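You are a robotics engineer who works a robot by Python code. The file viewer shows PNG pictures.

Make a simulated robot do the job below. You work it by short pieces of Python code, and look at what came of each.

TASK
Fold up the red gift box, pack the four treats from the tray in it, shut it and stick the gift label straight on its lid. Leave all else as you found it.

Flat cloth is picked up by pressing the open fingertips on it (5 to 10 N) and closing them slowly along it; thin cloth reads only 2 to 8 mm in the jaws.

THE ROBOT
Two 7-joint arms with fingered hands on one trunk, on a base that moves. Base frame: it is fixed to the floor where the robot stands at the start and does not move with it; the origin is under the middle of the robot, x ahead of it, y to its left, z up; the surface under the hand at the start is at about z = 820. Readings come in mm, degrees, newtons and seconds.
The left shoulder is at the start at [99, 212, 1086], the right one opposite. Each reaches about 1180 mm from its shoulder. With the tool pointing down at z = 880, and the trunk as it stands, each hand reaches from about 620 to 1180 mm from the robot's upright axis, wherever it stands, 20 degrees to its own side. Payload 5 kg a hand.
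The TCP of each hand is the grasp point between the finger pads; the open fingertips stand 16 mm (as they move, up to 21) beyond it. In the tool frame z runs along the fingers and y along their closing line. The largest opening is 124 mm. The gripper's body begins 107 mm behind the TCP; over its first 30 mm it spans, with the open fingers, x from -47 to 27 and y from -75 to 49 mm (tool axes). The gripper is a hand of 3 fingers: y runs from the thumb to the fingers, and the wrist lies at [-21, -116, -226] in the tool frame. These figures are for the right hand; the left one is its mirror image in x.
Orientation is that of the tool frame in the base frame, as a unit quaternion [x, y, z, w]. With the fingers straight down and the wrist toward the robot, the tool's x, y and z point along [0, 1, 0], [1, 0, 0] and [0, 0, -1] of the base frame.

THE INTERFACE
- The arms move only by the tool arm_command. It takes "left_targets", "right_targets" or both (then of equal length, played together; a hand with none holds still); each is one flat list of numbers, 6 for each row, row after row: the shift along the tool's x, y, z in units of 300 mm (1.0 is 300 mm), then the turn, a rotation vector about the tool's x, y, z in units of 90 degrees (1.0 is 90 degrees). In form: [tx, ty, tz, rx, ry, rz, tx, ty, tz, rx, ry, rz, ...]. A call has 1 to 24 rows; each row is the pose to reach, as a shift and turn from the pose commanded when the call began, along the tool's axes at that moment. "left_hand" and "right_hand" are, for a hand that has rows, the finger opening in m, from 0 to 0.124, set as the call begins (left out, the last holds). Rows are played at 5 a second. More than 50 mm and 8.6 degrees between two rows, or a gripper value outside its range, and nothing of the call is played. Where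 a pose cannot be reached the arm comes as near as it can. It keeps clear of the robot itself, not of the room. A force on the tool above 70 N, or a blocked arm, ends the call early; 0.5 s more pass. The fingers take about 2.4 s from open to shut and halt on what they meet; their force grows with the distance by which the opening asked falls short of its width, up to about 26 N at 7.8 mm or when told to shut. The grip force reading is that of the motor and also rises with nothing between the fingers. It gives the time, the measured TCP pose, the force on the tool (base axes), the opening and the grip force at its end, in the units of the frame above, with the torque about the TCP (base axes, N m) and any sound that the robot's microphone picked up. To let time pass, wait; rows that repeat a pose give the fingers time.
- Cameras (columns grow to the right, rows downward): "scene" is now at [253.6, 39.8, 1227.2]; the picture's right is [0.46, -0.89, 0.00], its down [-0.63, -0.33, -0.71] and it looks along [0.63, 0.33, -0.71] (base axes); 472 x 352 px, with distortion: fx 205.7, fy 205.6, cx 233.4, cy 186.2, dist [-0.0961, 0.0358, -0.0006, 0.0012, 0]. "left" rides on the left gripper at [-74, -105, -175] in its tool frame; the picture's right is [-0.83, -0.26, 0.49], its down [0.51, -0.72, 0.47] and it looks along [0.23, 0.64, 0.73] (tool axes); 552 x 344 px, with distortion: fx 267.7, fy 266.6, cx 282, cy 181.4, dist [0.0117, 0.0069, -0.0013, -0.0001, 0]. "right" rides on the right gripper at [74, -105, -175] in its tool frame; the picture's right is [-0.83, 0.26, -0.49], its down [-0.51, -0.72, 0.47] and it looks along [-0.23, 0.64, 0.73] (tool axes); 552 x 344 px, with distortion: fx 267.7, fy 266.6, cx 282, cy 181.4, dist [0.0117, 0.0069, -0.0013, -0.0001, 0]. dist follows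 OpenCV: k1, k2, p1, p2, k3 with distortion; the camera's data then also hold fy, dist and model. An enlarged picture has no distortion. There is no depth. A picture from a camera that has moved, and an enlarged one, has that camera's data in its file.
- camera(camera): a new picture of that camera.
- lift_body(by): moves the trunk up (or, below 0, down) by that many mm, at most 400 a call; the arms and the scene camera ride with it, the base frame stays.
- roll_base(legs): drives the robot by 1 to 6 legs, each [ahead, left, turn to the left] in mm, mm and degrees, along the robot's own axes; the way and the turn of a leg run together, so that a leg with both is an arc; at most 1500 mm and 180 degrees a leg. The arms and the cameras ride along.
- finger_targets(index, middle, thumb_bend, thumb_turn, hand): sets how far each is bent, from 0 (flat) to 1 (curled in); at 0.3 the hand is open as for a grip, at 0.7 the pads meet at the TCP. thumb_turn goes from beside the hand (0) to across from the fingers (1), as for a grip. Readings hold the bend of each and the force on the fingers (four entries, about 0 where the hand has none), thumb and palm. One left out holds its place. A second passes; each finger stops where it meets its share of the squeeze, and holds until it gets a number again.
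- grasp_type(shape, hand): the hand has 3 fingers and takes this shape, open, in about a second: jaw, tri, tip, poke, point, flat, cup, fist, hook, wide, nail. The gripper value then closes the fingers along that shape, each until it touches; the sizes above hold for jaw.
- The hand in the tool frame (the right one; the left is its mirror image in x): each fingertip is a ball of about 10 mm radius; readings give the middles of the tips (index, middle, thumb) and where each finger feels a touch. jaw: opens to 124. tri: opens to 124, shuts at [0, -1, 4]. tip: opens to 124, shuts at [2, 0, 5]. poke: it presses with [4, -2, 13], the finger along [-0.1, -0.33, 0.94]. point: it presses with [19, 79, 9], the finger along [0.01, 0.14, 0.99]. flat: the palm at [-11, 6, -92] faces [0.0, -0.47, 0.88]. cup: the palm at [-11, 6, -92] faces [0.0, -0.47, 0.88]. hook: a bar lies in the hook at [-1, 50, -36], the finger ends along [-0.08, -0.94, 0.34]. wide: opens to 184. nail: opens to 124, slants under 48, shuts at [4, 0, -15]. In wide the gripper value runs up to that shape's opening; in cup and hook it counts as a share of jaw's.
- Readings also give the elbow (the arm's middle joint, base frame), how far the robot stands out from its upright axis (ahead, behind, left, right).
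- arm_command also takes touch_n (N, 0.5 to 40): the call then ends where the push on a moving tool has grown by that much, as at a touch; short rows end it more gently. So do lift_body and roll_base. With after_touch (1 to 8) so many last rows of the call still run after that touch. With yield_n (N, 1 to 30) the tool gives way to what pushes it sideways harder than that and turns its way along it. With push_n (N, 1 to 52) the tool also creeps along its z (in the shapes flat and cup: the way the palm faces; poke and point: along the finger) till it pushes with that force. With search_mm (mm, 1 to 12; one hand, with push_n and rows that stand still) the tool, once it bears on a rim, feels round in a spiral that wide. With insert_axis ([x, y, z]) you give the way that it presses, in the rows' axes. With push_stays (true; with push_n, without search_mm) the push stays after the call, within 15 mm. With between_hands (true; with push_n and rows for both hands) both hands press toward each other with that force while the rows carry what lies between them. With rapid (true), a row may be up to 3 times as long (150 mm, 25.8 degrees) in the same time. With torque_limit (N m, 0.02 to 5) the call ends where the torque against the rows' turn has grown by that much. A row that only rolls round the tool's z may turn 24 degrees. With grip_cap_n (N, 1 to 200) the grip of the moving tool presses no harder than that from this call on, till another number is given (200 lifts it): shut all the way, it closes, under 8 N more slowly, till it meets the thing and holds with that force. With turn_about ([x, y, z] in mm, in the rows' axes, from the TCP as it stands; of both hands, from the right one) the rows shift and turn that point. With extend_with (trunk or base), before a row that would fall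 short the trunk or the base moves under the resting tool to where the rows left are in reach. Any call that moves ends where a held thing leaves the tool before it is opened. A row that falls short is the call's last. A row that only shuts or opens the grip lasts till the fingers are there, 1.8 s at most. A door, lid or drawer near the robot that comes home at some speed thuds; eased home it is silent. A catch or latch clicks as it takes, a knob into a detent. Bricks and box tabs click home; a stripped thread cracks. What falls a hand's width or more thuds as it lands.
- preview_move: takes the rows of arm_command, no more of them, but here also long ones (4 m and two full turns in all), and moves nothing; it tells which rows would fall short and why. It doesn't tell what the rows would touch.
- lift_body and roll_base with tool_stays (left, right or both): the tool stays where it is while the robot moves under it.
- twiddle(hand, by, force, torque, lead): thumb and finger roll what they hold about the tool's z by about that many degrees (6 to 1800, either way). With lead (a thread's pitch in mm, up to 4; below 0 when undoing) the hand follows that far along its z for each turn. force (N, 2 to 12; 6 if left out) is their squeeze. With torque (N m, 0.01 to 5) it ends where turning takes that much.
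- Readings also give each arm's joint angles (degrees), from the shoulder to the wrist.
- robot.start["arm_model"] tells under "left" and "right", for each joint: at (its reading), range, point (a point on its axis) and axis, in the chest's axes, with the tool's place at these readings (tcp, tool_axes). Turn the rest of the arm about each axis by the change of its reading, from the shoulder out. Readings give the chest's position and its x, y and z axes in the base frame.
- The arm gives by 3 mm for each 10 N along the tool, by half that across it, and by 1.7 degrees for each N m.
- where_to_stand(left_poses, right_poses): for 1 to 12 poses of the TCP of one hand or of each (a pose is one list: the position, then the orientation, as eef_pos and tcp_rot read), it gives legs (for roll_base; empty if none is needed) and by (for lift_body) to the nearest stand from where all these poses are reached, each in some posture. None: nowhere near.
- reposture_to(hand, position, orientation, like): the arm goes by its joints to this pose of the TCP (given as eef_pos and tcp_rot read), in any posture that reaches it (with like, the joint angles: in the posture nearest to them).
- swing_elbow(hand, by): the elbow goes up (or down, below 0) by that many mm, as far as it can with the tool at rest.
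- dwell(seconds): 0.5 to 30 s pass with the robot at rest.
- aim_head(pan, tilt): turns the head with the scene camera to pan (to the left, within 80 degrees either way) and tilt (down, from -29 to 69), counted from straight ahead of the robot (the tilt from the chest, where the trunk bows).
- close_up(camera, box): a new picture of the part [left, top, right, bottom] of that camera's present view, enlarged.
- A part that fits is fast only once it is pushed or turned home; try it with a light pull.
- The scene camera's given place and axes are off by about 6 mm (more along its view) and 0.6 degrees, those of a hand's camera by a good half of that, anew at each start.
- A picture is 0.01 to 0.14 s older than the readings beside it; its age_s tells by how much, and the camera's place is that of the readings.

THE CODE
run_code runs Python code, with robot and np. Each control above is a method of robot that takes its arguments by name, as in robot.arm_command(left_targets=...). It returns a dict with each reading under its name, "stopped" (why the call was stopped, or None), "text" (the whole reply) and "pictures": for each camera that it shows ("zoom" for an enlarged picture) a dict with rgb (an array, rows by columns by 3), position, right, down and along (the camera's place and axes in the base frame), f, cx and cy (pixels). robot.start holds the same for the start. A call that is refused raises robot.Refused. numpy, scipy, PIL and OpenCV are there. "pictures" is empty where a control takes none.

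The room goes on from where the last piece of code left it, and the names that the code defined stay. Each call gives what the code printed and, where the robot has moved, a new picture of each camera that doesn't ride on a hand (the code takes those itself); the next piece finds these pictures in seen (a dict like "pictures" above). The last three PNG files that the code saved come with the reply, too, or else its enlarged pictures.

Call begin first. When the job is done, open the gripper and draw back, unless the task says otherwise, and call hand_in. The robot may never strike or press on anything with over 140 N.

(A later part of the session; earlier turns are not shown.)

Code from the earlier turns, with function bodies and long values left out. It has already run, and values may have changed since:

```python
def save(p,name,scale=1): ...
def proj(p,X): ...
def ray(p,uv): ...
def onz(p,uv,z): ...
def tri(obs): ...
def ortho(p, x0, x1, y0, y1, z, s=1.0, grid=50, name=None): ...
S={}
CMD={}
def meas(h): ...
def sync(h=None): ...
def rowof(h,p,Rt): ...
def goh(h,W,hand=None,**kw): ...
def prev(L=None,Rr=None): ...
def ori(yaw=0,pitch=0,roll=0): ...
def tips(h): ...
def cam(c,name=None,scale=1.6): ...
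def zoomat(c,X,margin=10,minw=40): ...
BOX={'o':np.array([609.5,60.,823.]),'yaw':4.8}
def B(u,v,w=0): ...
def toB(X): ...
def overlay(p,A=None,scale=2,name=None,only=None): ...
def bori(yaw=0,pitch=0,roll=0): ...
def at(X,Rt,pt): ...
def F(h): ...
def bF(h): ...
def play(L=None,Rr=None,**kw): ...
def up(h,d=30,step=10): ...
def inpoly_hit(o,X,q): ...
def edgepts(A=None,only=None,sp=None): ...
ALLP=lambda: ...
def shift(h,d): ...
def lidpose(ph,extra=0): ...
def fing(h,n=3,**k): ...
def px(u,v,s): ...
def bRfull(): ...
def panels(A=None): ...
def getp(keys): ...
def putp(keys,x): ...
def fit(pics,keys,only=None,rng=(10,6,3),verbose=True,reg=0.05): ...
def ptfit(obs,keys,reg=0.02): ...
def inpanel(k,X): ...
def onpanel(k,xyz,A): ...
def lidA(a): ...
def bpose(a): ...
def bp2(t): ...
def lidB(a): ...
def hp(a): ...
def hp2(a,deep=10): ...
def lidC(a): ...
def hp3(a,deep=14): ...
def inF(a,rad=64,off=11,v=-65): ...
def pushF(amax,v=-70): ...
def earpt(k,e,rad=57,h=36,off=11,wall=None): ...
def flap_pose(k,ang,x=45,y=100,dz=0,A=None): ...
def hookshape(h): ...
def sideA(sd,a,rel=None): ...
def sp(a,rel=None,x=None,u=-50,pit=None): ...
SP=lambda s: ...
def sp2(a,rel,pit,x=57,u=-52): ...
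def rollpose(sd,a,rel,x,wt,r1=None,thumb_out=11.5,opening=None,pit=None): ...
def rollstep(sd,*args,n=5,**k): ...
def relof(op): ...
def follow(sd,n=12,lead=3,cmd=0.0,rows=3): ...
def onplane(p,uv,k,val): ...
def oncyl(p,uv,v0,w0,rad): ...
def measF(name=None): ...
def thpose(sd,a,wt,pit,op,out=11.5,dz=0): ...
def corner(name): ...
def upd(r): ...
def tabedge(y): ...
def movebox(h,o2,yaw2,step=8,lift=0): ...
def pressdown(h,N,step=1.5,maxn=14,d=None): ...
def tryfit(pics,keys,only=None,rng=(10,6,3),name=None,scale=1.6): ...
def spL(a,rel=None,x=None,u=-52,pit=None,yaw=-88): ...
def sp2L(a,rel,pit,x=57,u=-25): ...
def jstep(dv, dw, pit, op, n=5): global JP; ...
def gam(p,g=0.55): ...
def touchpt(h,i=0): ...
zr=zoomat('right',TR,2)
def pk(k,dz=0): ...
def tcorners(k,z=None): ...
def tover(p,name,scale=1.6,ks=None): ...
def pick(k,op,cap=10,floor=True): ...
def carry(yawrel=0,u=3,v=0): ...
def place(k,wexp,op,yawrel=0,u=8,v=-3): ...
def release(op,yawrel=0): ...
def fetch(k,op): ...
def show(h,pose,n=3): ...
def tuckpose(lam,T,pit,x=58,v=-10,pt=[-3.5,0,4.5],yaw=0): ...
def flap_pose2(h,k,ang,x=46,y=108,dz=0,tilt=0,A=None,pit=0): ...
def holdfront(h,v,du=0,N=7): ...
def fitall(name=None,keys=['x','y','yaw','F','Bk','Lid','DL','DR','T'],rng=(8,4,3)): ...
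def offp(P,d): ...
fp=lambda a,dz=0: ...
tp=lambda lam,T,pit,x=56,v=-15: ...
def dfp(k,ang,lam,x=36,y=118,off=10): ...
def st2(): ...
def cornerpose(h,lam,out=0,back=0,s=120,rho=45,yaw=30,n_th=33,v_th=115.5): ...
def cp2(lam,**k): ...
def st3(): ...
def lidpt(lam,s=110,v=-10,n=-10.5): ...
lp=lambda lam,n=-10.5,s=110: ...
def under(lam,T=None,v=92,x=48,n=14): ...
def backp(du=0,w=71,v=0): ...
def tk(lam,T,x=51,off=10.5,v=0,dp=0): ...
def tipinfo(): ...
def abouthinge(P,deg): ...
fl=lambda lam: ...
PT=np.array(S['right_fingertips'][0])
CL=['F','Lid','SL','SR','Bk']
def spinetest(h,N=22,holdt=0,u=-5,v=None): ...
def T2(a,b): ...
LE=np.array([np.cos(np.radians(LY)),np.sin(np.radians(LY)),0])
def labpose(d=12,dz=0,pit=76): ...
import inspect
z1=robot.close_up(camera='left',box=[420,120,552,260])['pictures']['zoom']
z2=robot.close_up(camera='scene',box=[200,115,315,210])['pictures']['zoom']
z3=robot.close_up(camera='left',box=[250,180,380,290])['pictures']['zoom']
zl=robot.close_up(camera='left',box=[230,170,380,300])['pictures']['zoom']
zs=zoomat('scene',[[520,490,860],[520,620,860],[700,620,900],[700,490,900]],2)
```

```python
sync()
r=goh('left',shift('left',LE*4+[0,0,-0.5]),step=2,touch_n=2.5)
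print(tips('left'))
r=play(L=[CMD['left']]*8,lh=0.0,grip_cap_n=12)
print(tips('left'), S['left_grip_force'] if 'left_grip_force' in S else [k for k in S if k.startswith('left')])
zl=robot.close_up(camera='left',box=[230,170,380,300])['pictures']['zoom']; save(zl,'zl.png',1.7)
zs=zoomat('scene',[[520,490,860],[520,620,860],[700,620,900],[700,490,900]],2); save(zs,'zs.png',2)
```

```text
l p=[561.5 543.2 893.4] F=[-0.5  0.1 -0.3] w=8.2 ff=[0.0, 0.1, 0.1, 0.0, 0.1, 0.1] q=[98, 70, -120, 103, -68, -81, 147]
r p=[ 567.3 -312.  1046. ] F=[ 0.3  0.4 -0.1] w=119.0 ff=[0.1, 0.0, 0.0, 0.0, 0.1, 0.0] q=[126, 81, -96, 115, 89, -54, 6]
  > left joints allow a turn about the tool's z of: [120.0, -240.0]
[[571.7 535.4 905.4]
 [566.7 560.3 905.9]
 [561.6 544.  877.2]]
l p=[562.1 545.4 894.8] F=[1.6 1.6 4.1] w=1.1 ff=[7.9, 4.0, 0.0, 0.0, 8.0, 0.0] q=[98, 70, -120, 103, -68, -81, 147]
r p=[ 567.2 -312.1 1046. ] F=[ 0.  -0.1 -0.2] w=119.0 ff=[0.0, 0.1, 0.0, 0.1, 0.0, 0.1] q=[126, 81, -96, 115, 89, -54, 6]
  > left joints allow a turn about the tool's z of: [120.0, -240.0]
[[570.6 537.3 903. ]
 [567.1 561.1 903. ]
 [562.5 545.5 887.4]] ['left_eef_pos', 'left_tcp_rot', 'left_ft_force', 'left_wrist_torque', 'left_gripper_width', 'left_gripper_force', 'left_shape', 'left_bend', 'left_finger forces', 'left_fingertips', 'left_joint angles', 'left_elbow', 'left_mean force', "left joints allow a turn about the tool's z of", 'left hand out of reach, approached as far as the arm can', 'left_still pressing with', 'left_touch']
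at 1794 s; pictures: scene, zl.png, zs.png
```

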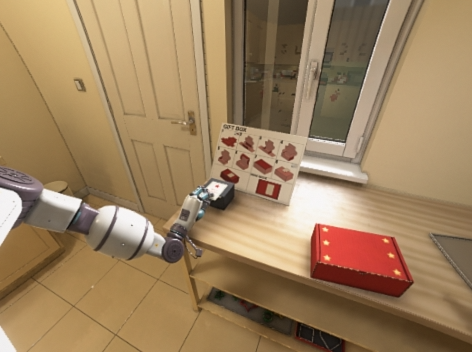

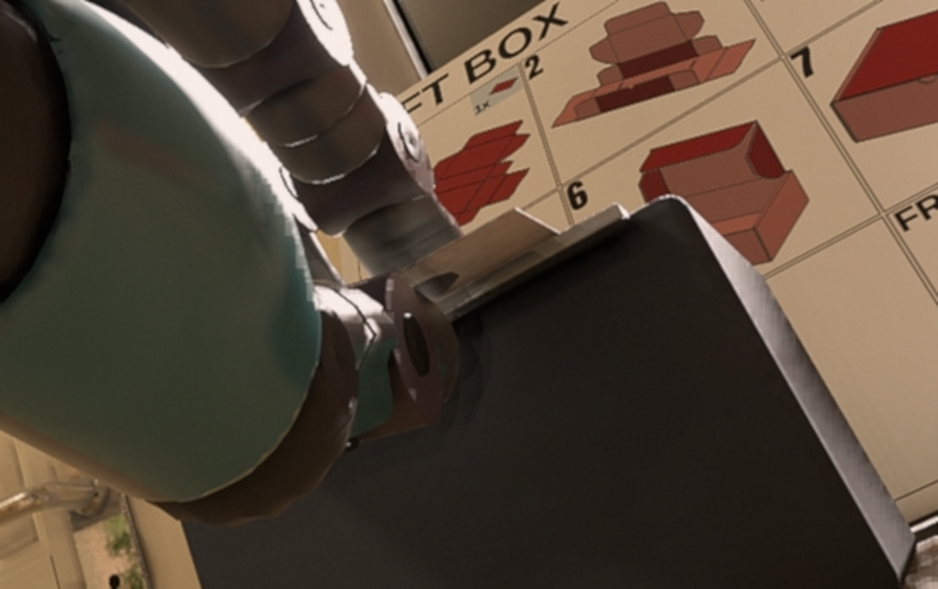

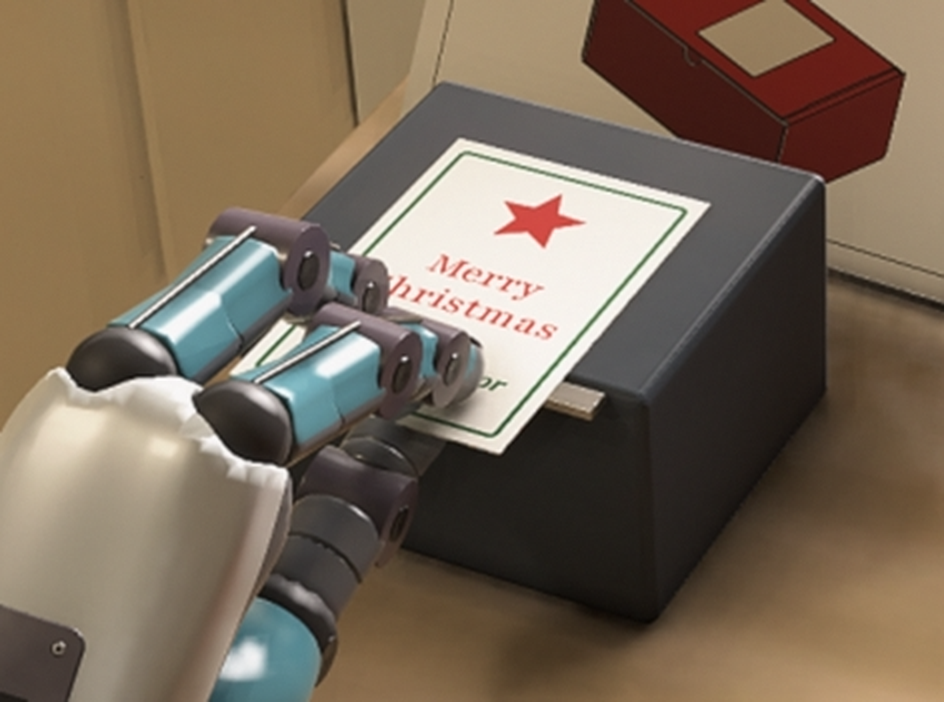

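```python
def labz(name='zs.png'):
    zs=zoomat('scene',[[480,480,840],[480,630,860],[720,630,930],[720,480,930],[600,480,820]],2); save(zs,name,2); return zs
def step(h,d,n=2,**kw):
    tg=(CMD[h][0]+np.array(d,float),CMD[h][1]); r=upd(robot.arm_command(**{h+'_targets':np.concatenate([rowof(h,*tg)]*n).tolist()},**kw)); CMD[h]=tg
    if r['stopped']: sync(); print('STOP',r['stopped'])
    return r
for i in range(4):
    r=step('left',[0,0,2.0])
    print(meas('left')[0],F('left'),S['left_finger forces'],S['left_gripper_width'],[l for l in r['text'].split('\n') if 'heard' in l])
    if r['stopped'] or np.linalg.norm(F('left'))>8: break
print(tips('left'))
zs=labz()
zl=robot.close_up(camera='left',box=[230,170,380,300])['pictures']['zoom']; save(zl,'zl.png',1.7)
```

```text
[562.  545.5 895.3] [3.4 0.5 2. ] [6.7, 3.3, 0.1, 0.1, 9.2, 0.0] 0.7 []
[559.  544.  895.9] [0.3 0.7 0. ] [6.8, 3.4, 0.0, 0.1, 9.7, 0.0] 0.6 []
[559.3 543.5 898.3] [0.  0.  0.6] [6.7, 3.1, 0.0, 0.0, 9.3, 0.1] 0.6 []
[559.8 543.3 900.5] [0.  0.1 0. ] [6.5, 2.9, 0.1, 0.0, 8.9, 0.1] 0.6 []
[[568.2 534.5 907.1]
 [564.4 558.8 908.9]
 [560.6 543.9 891.6]]
at 1797 s; pictures: scene, zs.png, zl.png
```

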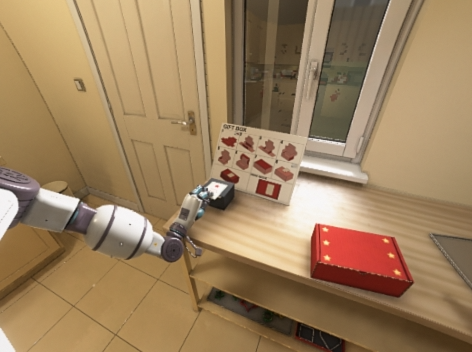

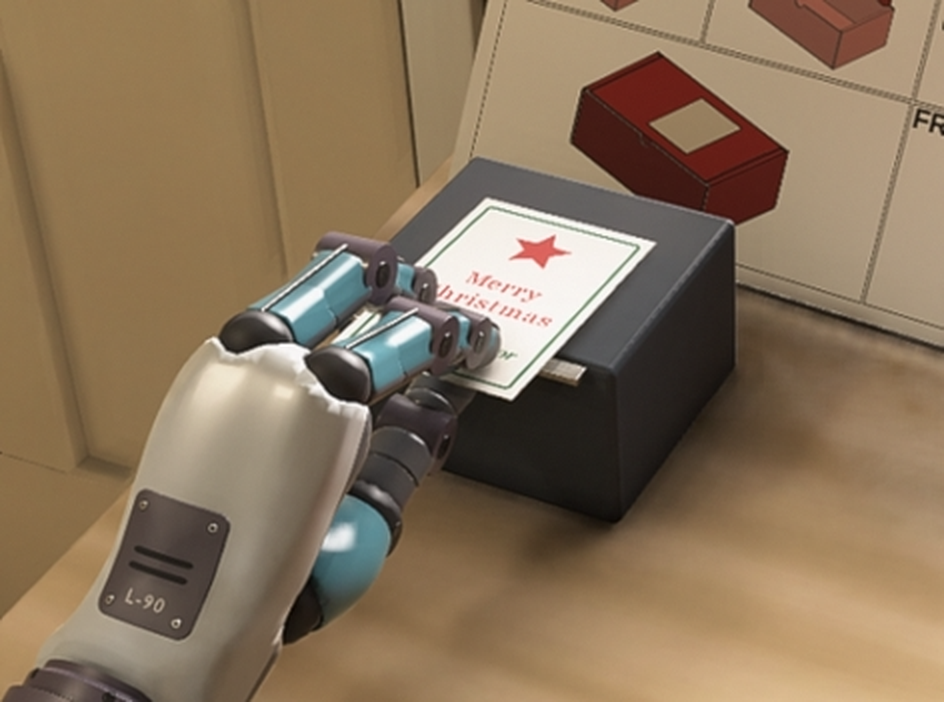

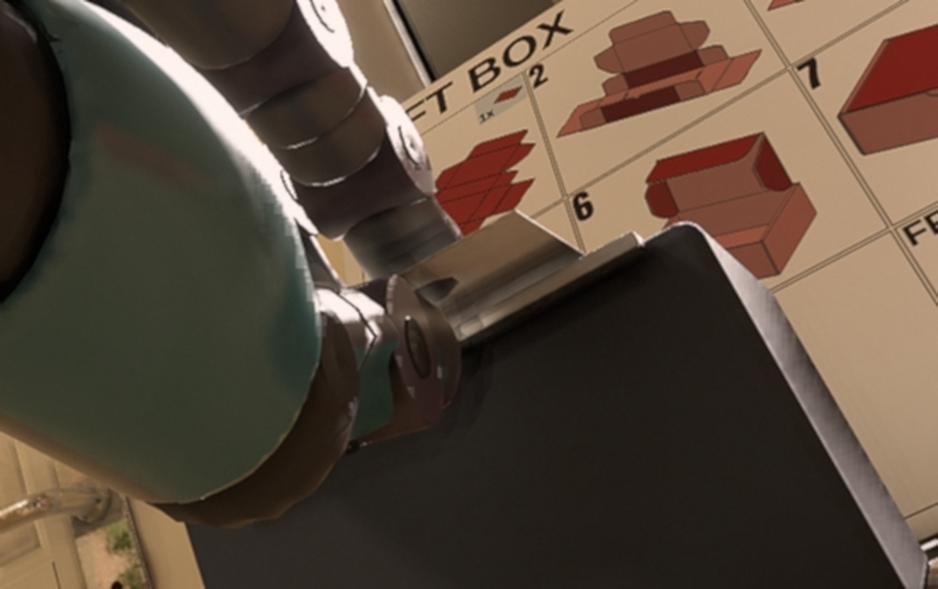

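```python
for i in range(8):
    r=step('left',[0,0,5.0],n=1)
    print(meas('left')[0],F('left'),S['left_finger forces'],S['left_gripper_width'],[l for l in r['text'].split('\n') if 'heard' in l])
    if r['stopped'] or np.linalg.norm(F('left'))>6: break
print(tips('left'))
zs=zoomat('scene',[[480,480,840],[480,630,900],[720,630,960],[720,480,960],[600,480,820]],2); save(zs,'zs.png',2)
zl=robot.close_up(camera='left',box=[230,170,400,310])['pictures']['zoom']; save(zl,'zl.png',1.7)
```

```text
[561.2 542.7 906.2] [-0.2 -0.8  0.2] [6.1, 2.8, 0.2, 0.0, 8.6, 0.0] 0.6 []
[559.8 543.4 910.3] [0.4 0.6 0.7] [6.1, 2.8, 0.1, 0.0, 8.4, 0.0] 0.6 []
[558.7 543.6 915.4] [-0.3  0.4 -0.3] [6.0, 2.8, 0.0, 0.0, 8.6, 0.0] 0.6 []
[560.5 543.1 921.3] [0.1 0.1 0.5] [5.7, 2.9, 0.0, 0.0, 8.5, 0.1] 0.6 []
[560.3 543.2 926.3] [ 0.5 -0.3  0.5] [5.7, 2.9, 0.0, 0.0, 8.7, 0.0] 0.6 []
[558.4 544.  931.4] [ 0.3 -0.4 -0.5] [5.8, 3.0, 0.0, 0.0, 8.8, 0.0] 0.7 []
[559.2 542.9 935.5] [ 0.8 -0.1  0.6] [5.8, 3.1, 0.0, 0.0, 8.7, 0.0] 0.7 []
[560.2 543.9 940.3] [-0.3  0.4  0. ] [5.8, 3.0, 0.1, 0.1, 8.7, 0.0] 0.6 []
[[568.6 535.1 946.9]
 [564.8 559.4 948.7]
 [559.9 544.3 931.8]]
at 1801 s; pictures: scene, zs.png, zl.png
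```

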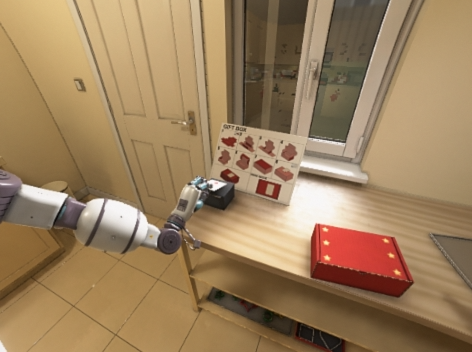

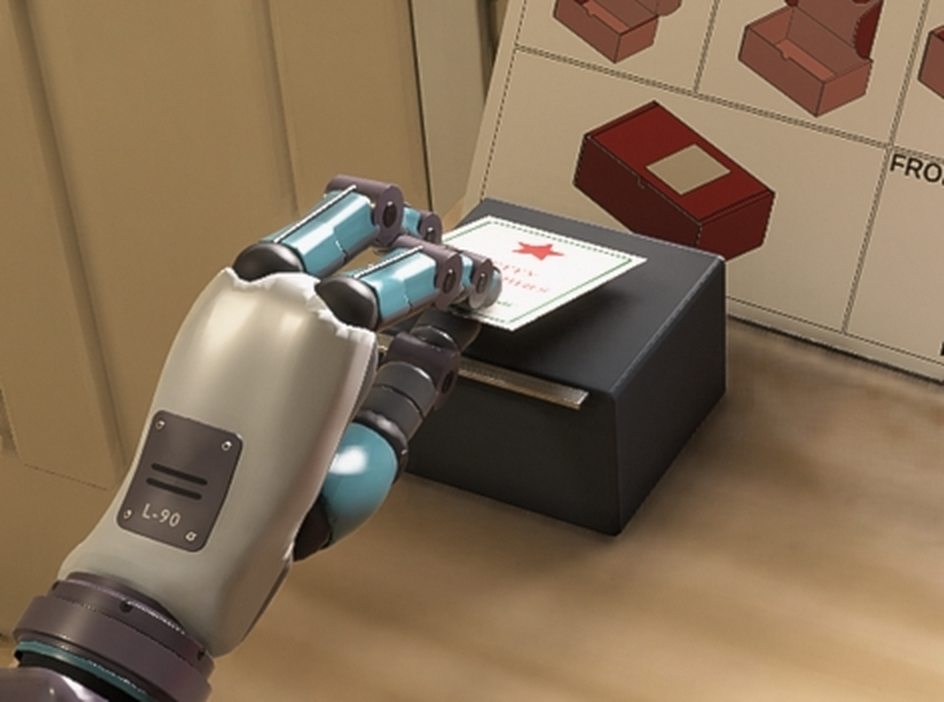

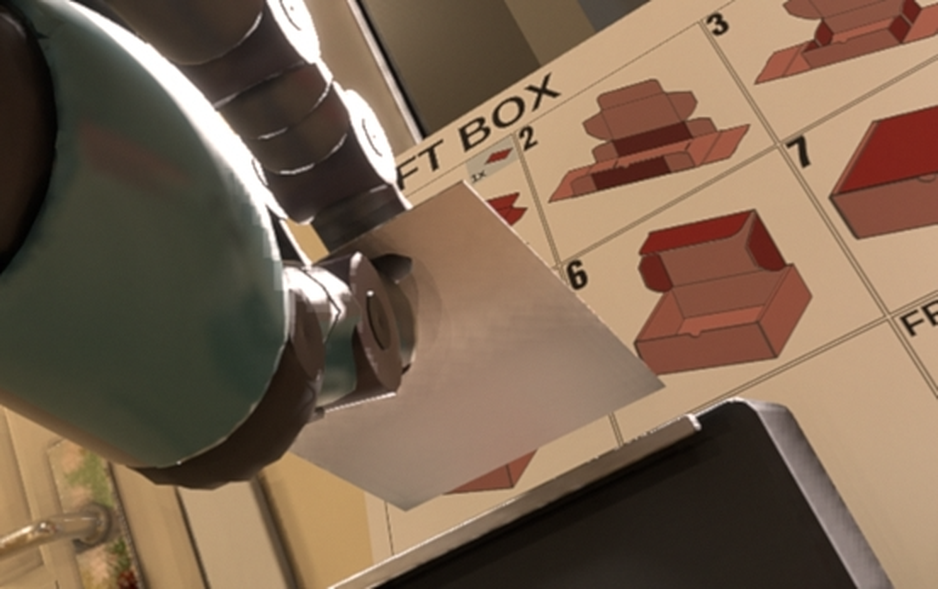

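```python
r=goh('left',[shift('left',[0,0,30]),shift('left',[-40,-30,65])],step=8)
print(tips('left'))
p,Rt=meas('left')
zs=zoomat('scene',[p+d for d in ([-30,-60,-70],[-30,70,30],[130,70,30],[130,-60,-70],[130,-60,30])],2); save(zs,'zs.png',2)
zl=robot.close_up(camera='left',box=[250,190,390,310])['pictures']['zoom']; save(zl,'zl.png',1.7)
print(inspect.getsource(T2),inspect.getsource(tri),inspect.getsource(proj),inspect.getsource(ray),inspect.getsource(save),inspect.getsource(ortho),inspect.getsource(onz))
```

```text
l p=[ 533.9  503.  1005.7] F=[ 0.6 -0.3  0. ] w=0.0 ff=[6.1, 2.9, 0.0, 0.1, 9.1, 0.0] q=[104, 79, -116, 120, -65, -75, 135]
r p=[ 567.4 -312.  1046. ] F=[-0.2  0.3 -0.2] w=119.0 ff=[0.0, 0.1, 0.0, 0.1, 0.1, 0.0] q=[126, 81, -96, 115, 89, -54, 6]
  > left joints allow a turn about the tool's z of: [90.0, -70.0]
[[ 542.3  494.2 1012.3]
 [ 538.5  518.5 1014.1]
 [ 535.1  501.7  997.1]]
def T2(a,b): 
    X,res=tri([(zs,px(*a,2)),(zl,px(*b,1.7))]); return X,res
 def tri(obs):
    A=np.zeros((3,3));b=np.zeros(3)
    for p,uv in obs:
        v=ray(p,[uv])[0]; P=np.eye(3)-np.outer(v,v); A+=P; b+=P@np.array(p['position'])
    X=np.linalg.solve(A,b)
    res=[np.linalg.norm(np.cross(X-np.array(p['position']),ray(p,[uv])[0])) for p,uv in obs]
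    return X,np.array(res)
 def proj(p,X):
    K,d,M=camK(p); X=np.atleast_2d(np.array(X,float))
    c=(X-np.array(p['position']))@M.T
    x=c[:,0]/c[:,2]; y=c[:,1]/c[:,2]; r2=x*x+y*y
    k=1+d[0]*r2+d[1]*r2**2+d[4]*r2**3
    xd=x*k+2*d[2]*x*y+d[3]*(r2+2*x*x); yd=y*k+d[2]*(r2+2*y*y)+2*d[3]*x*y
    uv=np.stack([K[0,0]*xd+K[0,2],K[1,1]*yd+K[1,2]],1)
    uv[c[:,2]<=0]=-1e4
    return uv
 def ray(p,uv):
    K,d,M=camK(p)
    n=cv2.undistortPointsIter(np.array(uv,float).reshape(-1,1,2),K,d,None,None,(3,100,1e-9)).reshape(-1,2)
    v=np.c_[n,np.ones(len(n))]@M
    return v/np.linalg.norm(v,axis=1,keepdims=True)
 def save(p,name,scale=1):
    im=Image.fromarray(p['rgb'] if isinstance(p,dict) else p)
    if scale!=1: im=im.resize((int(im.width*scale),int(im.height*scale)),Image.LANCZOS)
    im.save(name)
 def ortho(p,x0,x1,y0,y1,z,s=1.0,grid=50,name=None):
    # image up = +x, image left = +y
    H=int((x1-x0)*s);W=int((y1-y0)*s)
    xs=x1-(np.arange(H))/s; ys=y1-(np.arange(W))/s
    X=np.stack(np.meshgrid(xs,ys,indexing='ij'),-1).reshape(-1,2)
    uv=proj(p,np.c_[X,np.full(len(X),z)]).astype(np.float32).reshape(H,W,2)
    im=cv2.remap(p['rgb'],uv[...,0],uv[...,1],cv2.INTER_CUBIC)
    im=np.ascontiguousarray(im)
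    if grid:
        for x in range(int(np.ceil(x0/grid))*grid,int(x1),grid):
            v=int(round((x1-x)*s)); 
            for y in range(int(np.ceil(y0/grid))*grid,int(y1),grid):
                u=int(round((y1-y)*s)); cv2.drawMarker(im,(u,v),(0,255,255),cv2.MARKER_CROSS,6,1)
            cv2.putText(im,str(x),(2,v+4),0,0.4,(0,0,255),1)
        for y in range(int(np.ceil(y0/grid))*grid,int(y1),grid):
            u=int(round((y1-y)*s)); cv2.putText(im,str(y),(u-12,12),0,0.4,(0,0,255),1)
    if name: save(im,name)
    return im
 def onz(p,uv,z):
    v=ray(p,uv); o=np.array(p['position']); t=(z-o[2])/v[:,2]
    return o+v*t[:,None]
at 1804 s; pictures: scene, zs.png, zl.png
```

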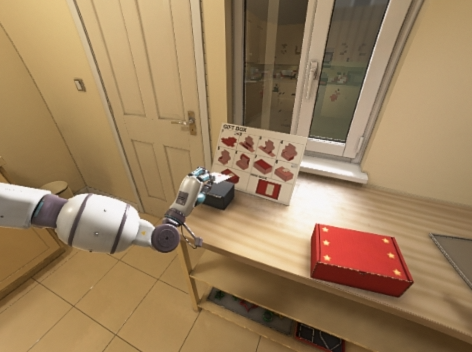

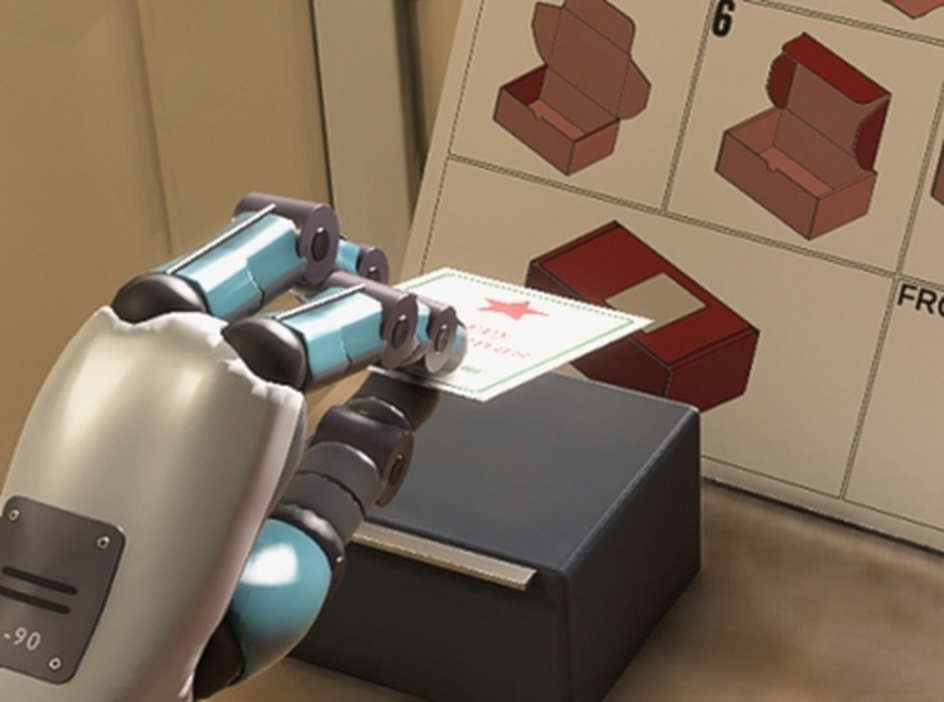

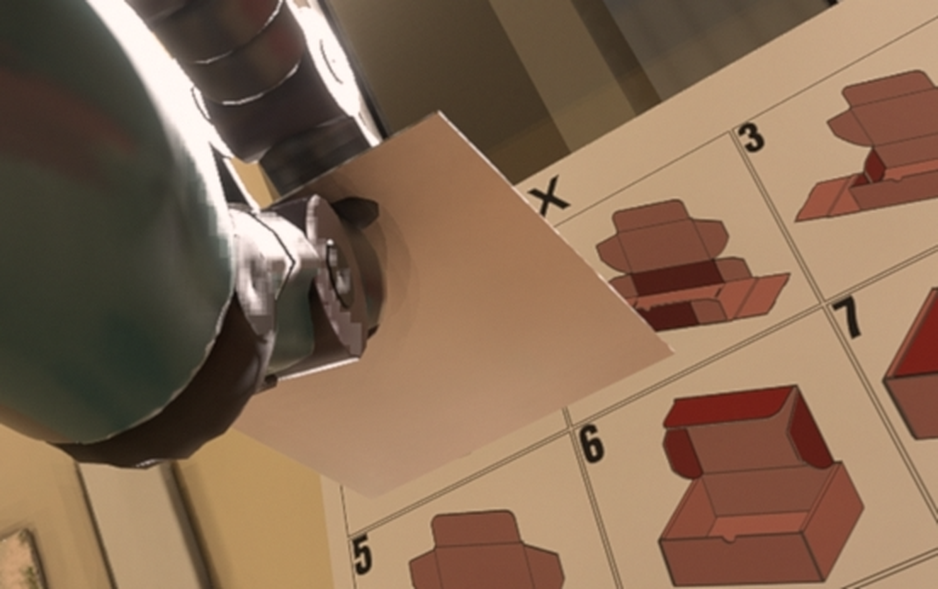

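```python
NR,e1=T2((484,400),(440,111)); FR,e2=T2((654,320),(675,351)); FL,e3=T2((445,267),(372,498))
for X,e in((NR,e1),(FR,e2),(FL,e3)): print(X,e)
a=FR-NR;b=FL-FR
print(np.linalg.norm(a),np.linalg.norm(b),np.degrees(np.arcsin(a[2]/np.linalg.norm(a))),np.degrees(np.arctan2(a[1],a[0])),np.degrees(np.arcsin(b[2]/np.linalg.norm(b))),np.degrees(np.arctan2(b[1],b[0]))-90)
p,Rt=meas('left')
print('tool',[Rt.inv().apply(X-p) for X in (NR,FR,FL)])
print(S['left_fingertips'])
```

```text
[ 532.8  466.4 1004.9] [1.1 1.1]
[639.4 484.9 969. ] [1.2 1.2]
[626.6 559.6 969.2] [1.4 1.4]
114.00688465696125 75.7937955138944 -18.36838817703747 9.87118040943946 0.17933888864408612 9.688758189159458
tool [array([-35.9,  -2.5,  -7.1]), array([-36.2, -11.1, 106.6]), array([ 39.5, -10.8, 107. ])]
[[-10.1, 8.0, 4.9], [14.5, 9.9, 5.0], [-1.5, -8.1, 3.0]]
at 1804 s; pictures: none, as the robot has not moved
```

```python
LT=dict(NR=np.array([-35.9,-2.5,-7.1]),FR=np.array([-36.2,-11.1,106.6]),FL=np.array([39.5,-10.8,107.]))
LT['NL']=LT['NR']+LT['FL']-LT['FR']; FE=(LT['FR']+LT['FL'])/2
upd(robot.aim_head(pan=5,tilt=38))
z0=zoomat('scene',[B(-90,140,0),B(-90,-140,0),B(90,140,100),B(90,-140,100)],2); fit([z0],['x','y','yaw'],only=CL)
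print(BOX)
for pit in (68,72,76,80):
    P=at(B(57,-20,83),bori(0,pit),FE); print(pit,P[0],toB(P[0])); show('left',P)
    P2=at(B(57-60,-20,83-6),bori(0,pit),FE); show('left',P2)
    prev(L=[(np.array([500,250,1020.]),ori(14,pit)),at(B(57,-20,140),bori(0,pit),FE),P,P2])
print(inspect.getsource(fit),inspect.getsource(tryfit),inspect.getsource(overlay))
```

```text
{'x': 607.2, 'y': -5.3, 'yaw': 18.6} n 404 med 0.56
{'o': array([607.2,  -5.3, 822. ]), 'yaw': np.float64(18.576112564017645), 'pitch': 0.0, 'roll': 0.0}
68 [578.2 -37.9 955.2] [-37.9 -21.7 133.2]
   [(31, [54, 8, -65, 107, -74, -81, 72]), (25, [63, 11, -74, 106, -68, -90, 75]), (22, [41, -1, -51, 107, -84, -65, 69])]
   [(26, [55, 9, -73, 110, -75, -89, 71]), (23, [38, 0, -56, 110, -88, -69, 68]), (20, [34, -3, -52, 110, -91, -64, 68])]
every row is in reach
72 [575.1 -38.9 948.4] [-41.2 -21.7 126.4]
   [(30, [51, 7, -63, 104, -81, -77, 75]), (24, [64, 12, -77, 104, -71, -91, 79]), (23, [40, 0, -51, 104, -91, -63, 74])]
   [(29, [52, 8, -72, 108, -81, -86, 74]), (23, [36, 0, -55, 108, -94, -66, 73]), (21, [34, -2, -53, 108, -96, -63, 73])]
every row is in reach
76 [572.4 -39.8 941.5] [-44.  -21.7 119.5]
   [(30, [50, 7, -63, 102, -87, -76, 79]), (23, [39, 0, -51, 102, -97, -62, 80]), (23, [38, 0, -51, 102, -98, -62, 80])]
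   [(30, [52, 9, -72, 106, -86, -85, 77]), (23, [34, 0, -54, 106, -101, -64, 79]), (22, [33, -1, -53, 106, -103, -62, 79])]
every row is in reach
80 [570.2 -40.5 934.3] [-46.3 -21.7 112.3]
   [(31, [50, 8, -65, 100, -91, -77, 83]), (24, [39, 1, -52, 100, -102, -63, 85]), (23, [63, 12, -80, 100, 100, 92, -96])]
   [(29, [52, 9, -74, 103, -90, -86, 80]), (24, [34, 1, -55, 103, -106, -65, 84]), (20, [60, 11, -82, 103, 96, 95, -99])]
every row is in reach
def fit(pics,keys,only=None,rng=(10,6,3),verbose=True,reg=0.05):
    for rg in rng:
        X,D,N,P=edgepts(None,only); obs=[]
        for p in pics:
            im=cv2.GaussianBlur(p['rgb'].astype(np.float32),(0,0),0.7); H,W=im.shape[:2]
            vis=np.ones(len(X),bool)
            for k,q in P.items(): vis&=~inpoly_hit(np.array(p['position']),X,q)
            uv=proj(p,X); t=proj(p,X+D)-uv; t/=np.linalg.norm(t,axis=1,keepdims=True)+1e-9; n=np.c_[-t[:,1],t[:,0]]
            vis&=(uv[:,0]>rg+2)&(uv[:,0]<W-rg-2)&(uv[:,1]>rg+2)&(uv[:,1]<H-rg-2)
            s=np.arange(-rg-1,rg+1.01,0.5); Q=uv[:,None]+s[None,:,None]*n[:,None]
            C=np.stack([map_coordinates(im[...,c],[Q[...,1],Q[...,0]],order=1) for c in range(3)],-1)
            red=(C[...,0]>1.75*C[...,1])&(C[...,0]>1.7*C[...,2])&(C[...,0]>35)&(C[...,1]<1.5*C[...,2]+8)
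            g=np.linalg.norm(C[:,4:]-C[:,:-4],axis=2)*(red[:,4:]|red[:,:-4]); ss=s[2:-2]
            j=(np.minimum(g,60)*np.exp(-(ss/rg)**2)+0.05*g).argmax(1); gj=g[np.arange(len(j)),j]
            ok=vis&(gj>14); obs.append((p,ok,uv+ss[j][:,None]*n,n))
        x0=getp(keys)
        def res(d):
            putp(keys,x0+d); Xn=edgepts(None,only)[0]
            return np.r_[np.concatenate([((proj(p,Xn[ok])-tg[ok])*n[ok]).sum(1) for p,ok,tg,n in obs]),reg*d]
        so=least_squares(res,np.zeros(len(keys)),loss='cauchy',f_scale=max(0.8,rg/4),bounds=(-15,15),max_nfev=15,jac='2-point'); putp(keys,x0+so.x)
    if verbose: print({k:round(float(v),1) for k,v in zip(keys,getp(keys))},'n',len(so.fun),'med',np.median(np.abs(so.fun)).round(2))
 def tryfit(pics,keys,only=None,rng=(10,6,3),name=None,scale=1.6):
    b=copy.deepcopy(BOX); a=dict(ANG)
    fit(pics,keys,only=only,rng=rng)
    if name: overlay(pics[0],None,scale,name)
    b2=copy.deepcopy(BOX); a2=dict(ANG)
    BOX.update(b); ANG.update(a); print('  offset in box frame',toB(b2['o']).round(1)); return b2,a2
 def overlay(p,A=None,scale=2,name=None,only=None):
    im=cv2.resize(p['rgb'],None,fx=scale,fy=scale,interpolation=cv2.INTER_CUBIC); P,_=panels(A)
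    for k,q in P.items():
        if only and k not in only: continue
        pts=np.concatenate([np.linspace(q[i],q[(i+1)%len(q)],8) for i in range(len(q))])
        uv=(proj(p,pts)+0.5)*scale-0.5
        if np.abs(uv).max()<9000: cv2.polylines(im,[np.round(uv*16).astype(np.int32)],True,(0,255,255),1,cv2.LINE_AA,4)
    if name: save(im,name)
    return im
at 1805 s; pictures: scene, 1941_zoom.png
```

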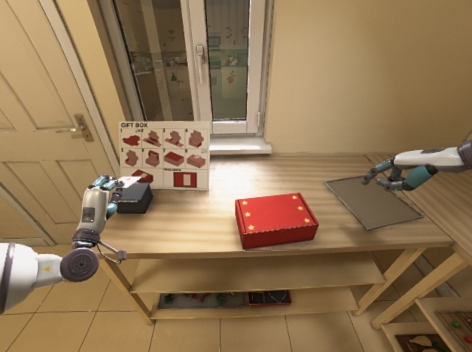

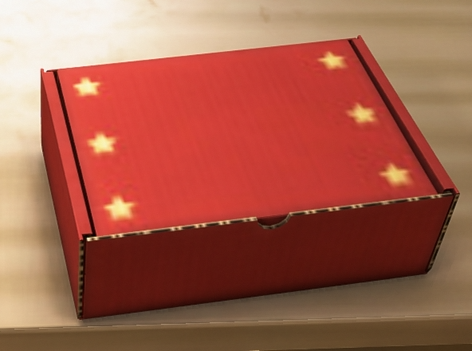

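```python
PIT=76
W=[(np.array([500,400,1020.]),ori(12,PIT)),(np.array([500,250,1020.]),ori(14,PIT)),at(B(40,-10,150),bori(0,PIT),FE),at(B(57,-20,128),bori(0,PIT),FE)]
r=goh('left',W,step=22)
print(toB(tips('left')))
zs=zoomat('scene',[B(-90,140,0),B(-90,-140,0),B(90,140,140),B(90,-140,140)],2); save(zs,'zs.png',2)
pl=cam('left','l.png',1.7)
```

```text
l p=[571.5 -39.8 985.7] F=[-0.2  0.5  0.4] w=0.0 ff=[6.0, 3.1, 0.1, 0.0, 9.0, 0.1] q=[71, 13, -83, 106, -69, -97, 79]
r p=[ 567.5 -312.2 1046. ] F=[ 0.3 -0.8  0.8] w=119.0 ff=[0.1, 0.0, 0.0, 0.0, 0.0, 0.1] q=[126, 81, -96, 115, 89, -54, 6]
  > left joints allow a turn about the tool's z of: [280.0, -120.0]
[[-38.2 -31.5 170.3]
 [-37.5  -6.9 172.1]
 [-43.9 -22.9 155.1]]
at 1812 s; pictures: scene, zs.png, l.png
```

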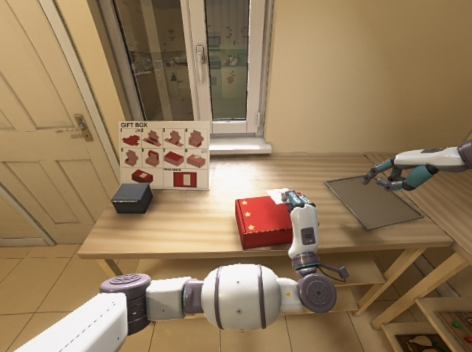

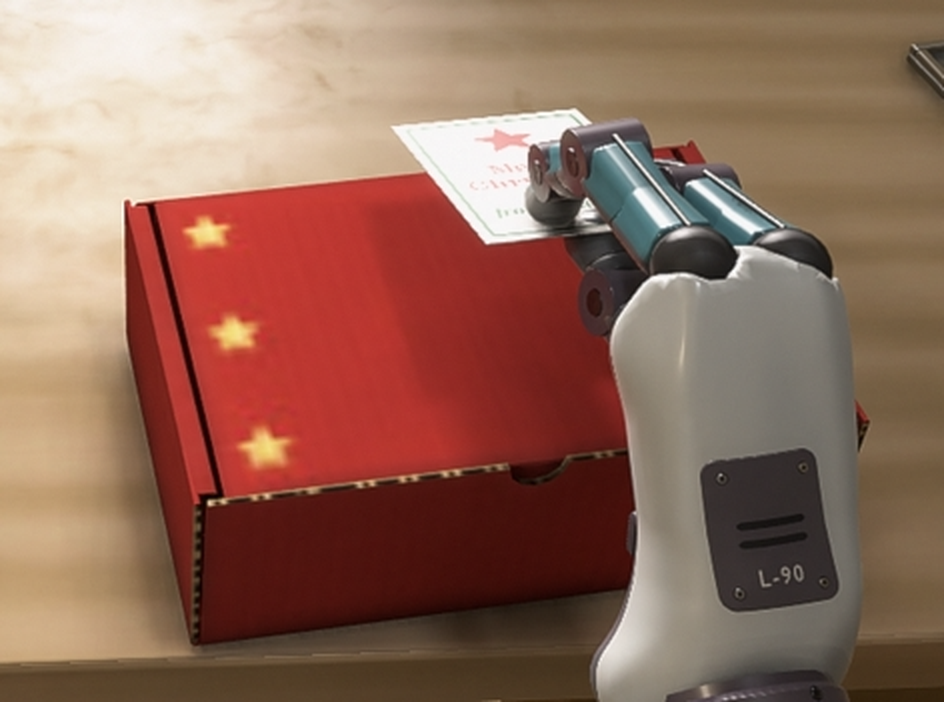

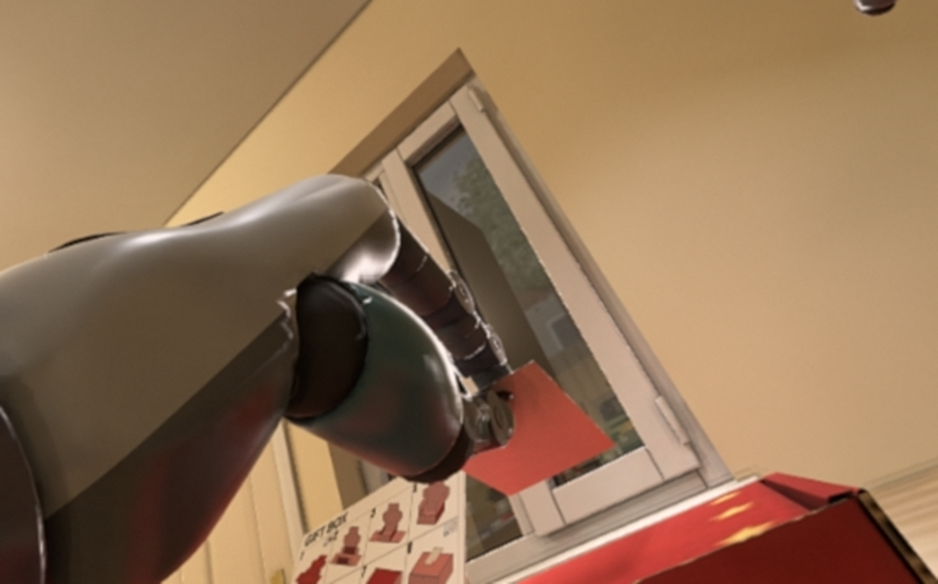

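```python
print(S['right_fingertips'],S['right_shape'],PT)
for yw in (30,50,70,90):
    for pit in (0,15):
        P=at(B(50,-20,95),bori(yw,pit),PT); print(yw,pit,P[0]); show('right',P,2)
prev(Rr=[at(B(50,-120,200),bori(60,8),PT),at(B(50,-20,150),bori(60,8),PT),at(B(50,-20,95),bori(60,8),PT)])
```

```text
[[18.7, 76.7, -0.2], [-13.2, -8.8, -68.1], [23.3, 36.8, -32.8]] point [18.8 77.3 -0.2]
30 0 [623.9 -78.7 916.8]
   [(37, [95, 53, -72, 107, 72, -56, 9]), (37, [98, 54, -76, 107, 73, -55, 9])]
30 15 [625.7 -76.7 896.8]
   [(34, [81, 57, -63, 110, 66, -40, 7]), (34, [110, 60, -100, 110, 65, -25, 19])]
50 0 [650.2 -87.1 916.8]
   [(48, [114, 52, -96, 96, 102, -47, -26]), (48, [97, 51, -73, 96, 92, -58, -25])]
50 15 [651.2 -84.6 896.8]
   [(48, [65, 40, -30, 96, 82, -66, -36]), (48, [69, 45, -38, 96, 87, -60, -36])]
70 0 [677.8 -86.  916.8]
   [(49, [113, 45, -95, 82, -61, 58, 123]), (35, [86, 39, -51, 82, -88, 80, 129])]
70 15 [677.9 -83.4 896.8]
   [(52, [91, 46, -66, 80, -63, 63, 115]), (45, [113, 48, -102, 80, -37, 50, 102])]
90 0 [703.4 -75.6 916.8]
   [(40, [110, 37, -89, 68, -58, 75, 101]), (31, [124, 34, -116, 68, -37, 66, 92])]
90 15 [702.6 -73.  896.8]
   [(39, [105, 37, -87, 61, -44, 76, 90]), (22, [123, 33, -125, 61, -11, 69, 74])]
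every row is in reach
at 1812 s; pictures: scene
```

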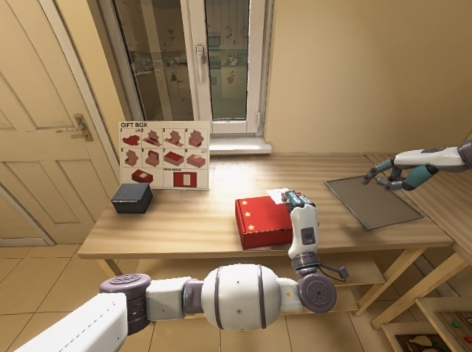

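```python
PT=np.array([18.7,76.7,-0.2]); RY=bori(62,3)
W=[at(B(60,-180,230),bori(45,3),PT),at(B(75,-90,185),RY,PT)]
prev(Rr=W)
r=goh('right',W,step=25)
pr=cam('right','r.png',1.7)
zs=zoomat('scene',[B(-90,140,0),B(-90,-140,0),B(90,140,140),B(90,-140,140)],2); save(zs,'zs.png',2)
```

```text
every row is in reach
l p=[571.3 -39.3 985.9] F=[-0.2 -0.2  0.1] w=0.0 ff=[6.1, 3.1, 0.0, 0.0, 9.0, 0.1] q=[71, 13, -83, 107, -69, -97, 79]
r p=[ 711.8 -144.7 1003.2] F=[ 0.4 -0.5  0.1] w=119.0 ff=[0.1, 0.0, 0.1, 0.0, 0.2, 0.0] q=[115, 49, -88, 79, 120, -63, -54]
  > right joints allow a turn about the tool's z of: [210.0, -120.0]
at 1815 s; pictures: scene, r.png, zs.png
```

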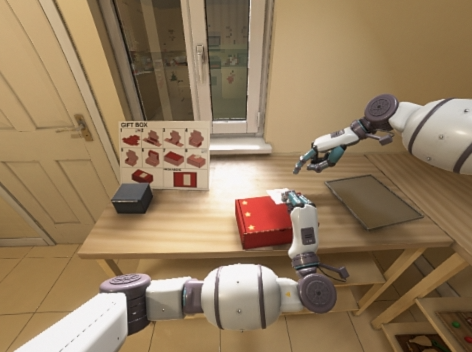

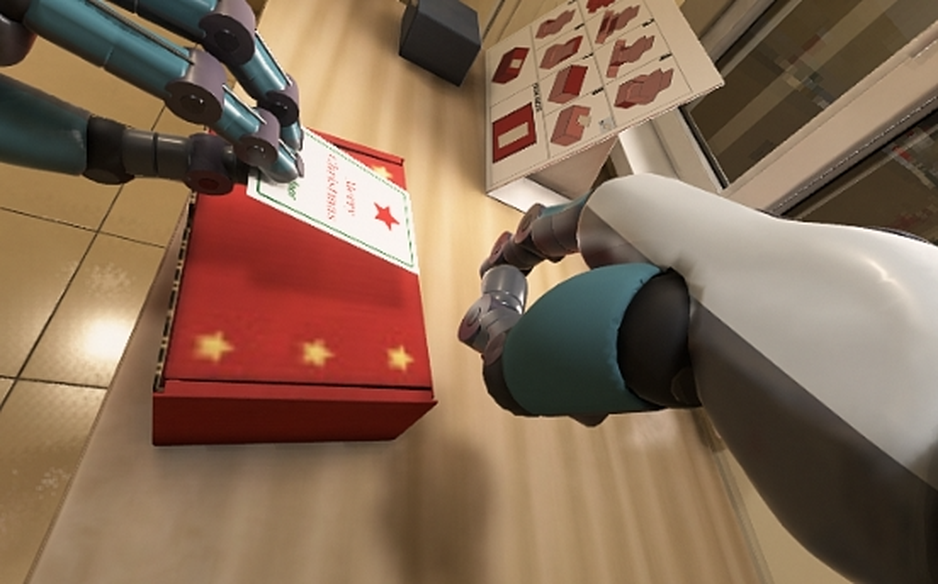

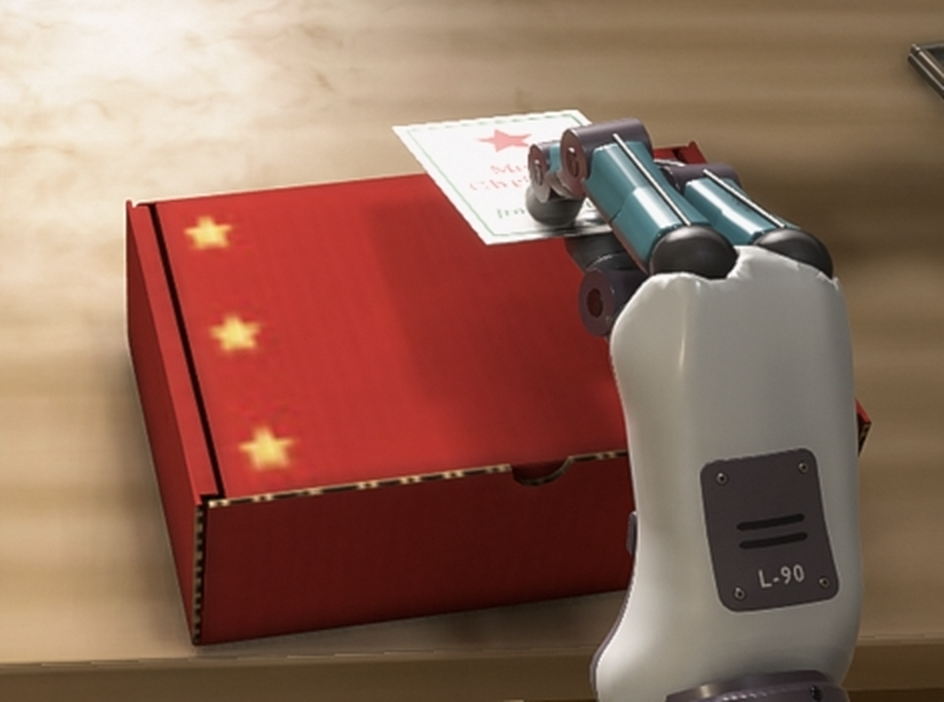

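```python
r=goh('left',at(B(57,-20,93),bori(0,PIT),FE),step=8,touch_n=2)
print(toB(tips('left')))
def views():
    global zs,zr,zl
    zs=zoomat('scene',[B(-85,130,60),B(-85,-130,60),B(85,130,90),B(85,-130,90)],2); save(zs,'zs.png',2)
    zr=zoomat('right',[B(-85,130,84),B(-85,-130,84),B(85,130,84),B(85,-130,84),B(-50,0,130)],3); save(zr,'zr.png',1.7)
    zl=robot.close_up(camera='left',box=[250,190,390,310])['pictures']['zoom']; save(zl,'zl.png',1.7)
views()
```

```text
l p=[571.2 -39.6 951.9] F=[-0.7  0.3 -0.1] w=0.0 ff=[6.6, 3.2, 0.0, 0.0, 9.8, 0.0] q=[70, 13, -84, 104, -71, -97, 82]
r p=[ 711.9 -143.  1002.7] F=[-0.2 -0.5  0.4] w=119.0 ff=[0.0, 0.1, 0.1, 0.1, 0.0, 0.1] q=[115, 49, -88, 79, 120, -63, -54]
  > left joints allow a turn about the tool's z of: [280.0, -120.0]
[[-38.4 -31.2 136.5]
 [-37.8  -6.6 138.3]
 [-44.8 -20.8 122.2]]
at 1816 s; pictures: scene, zs.png, zr.png, zl.png
```

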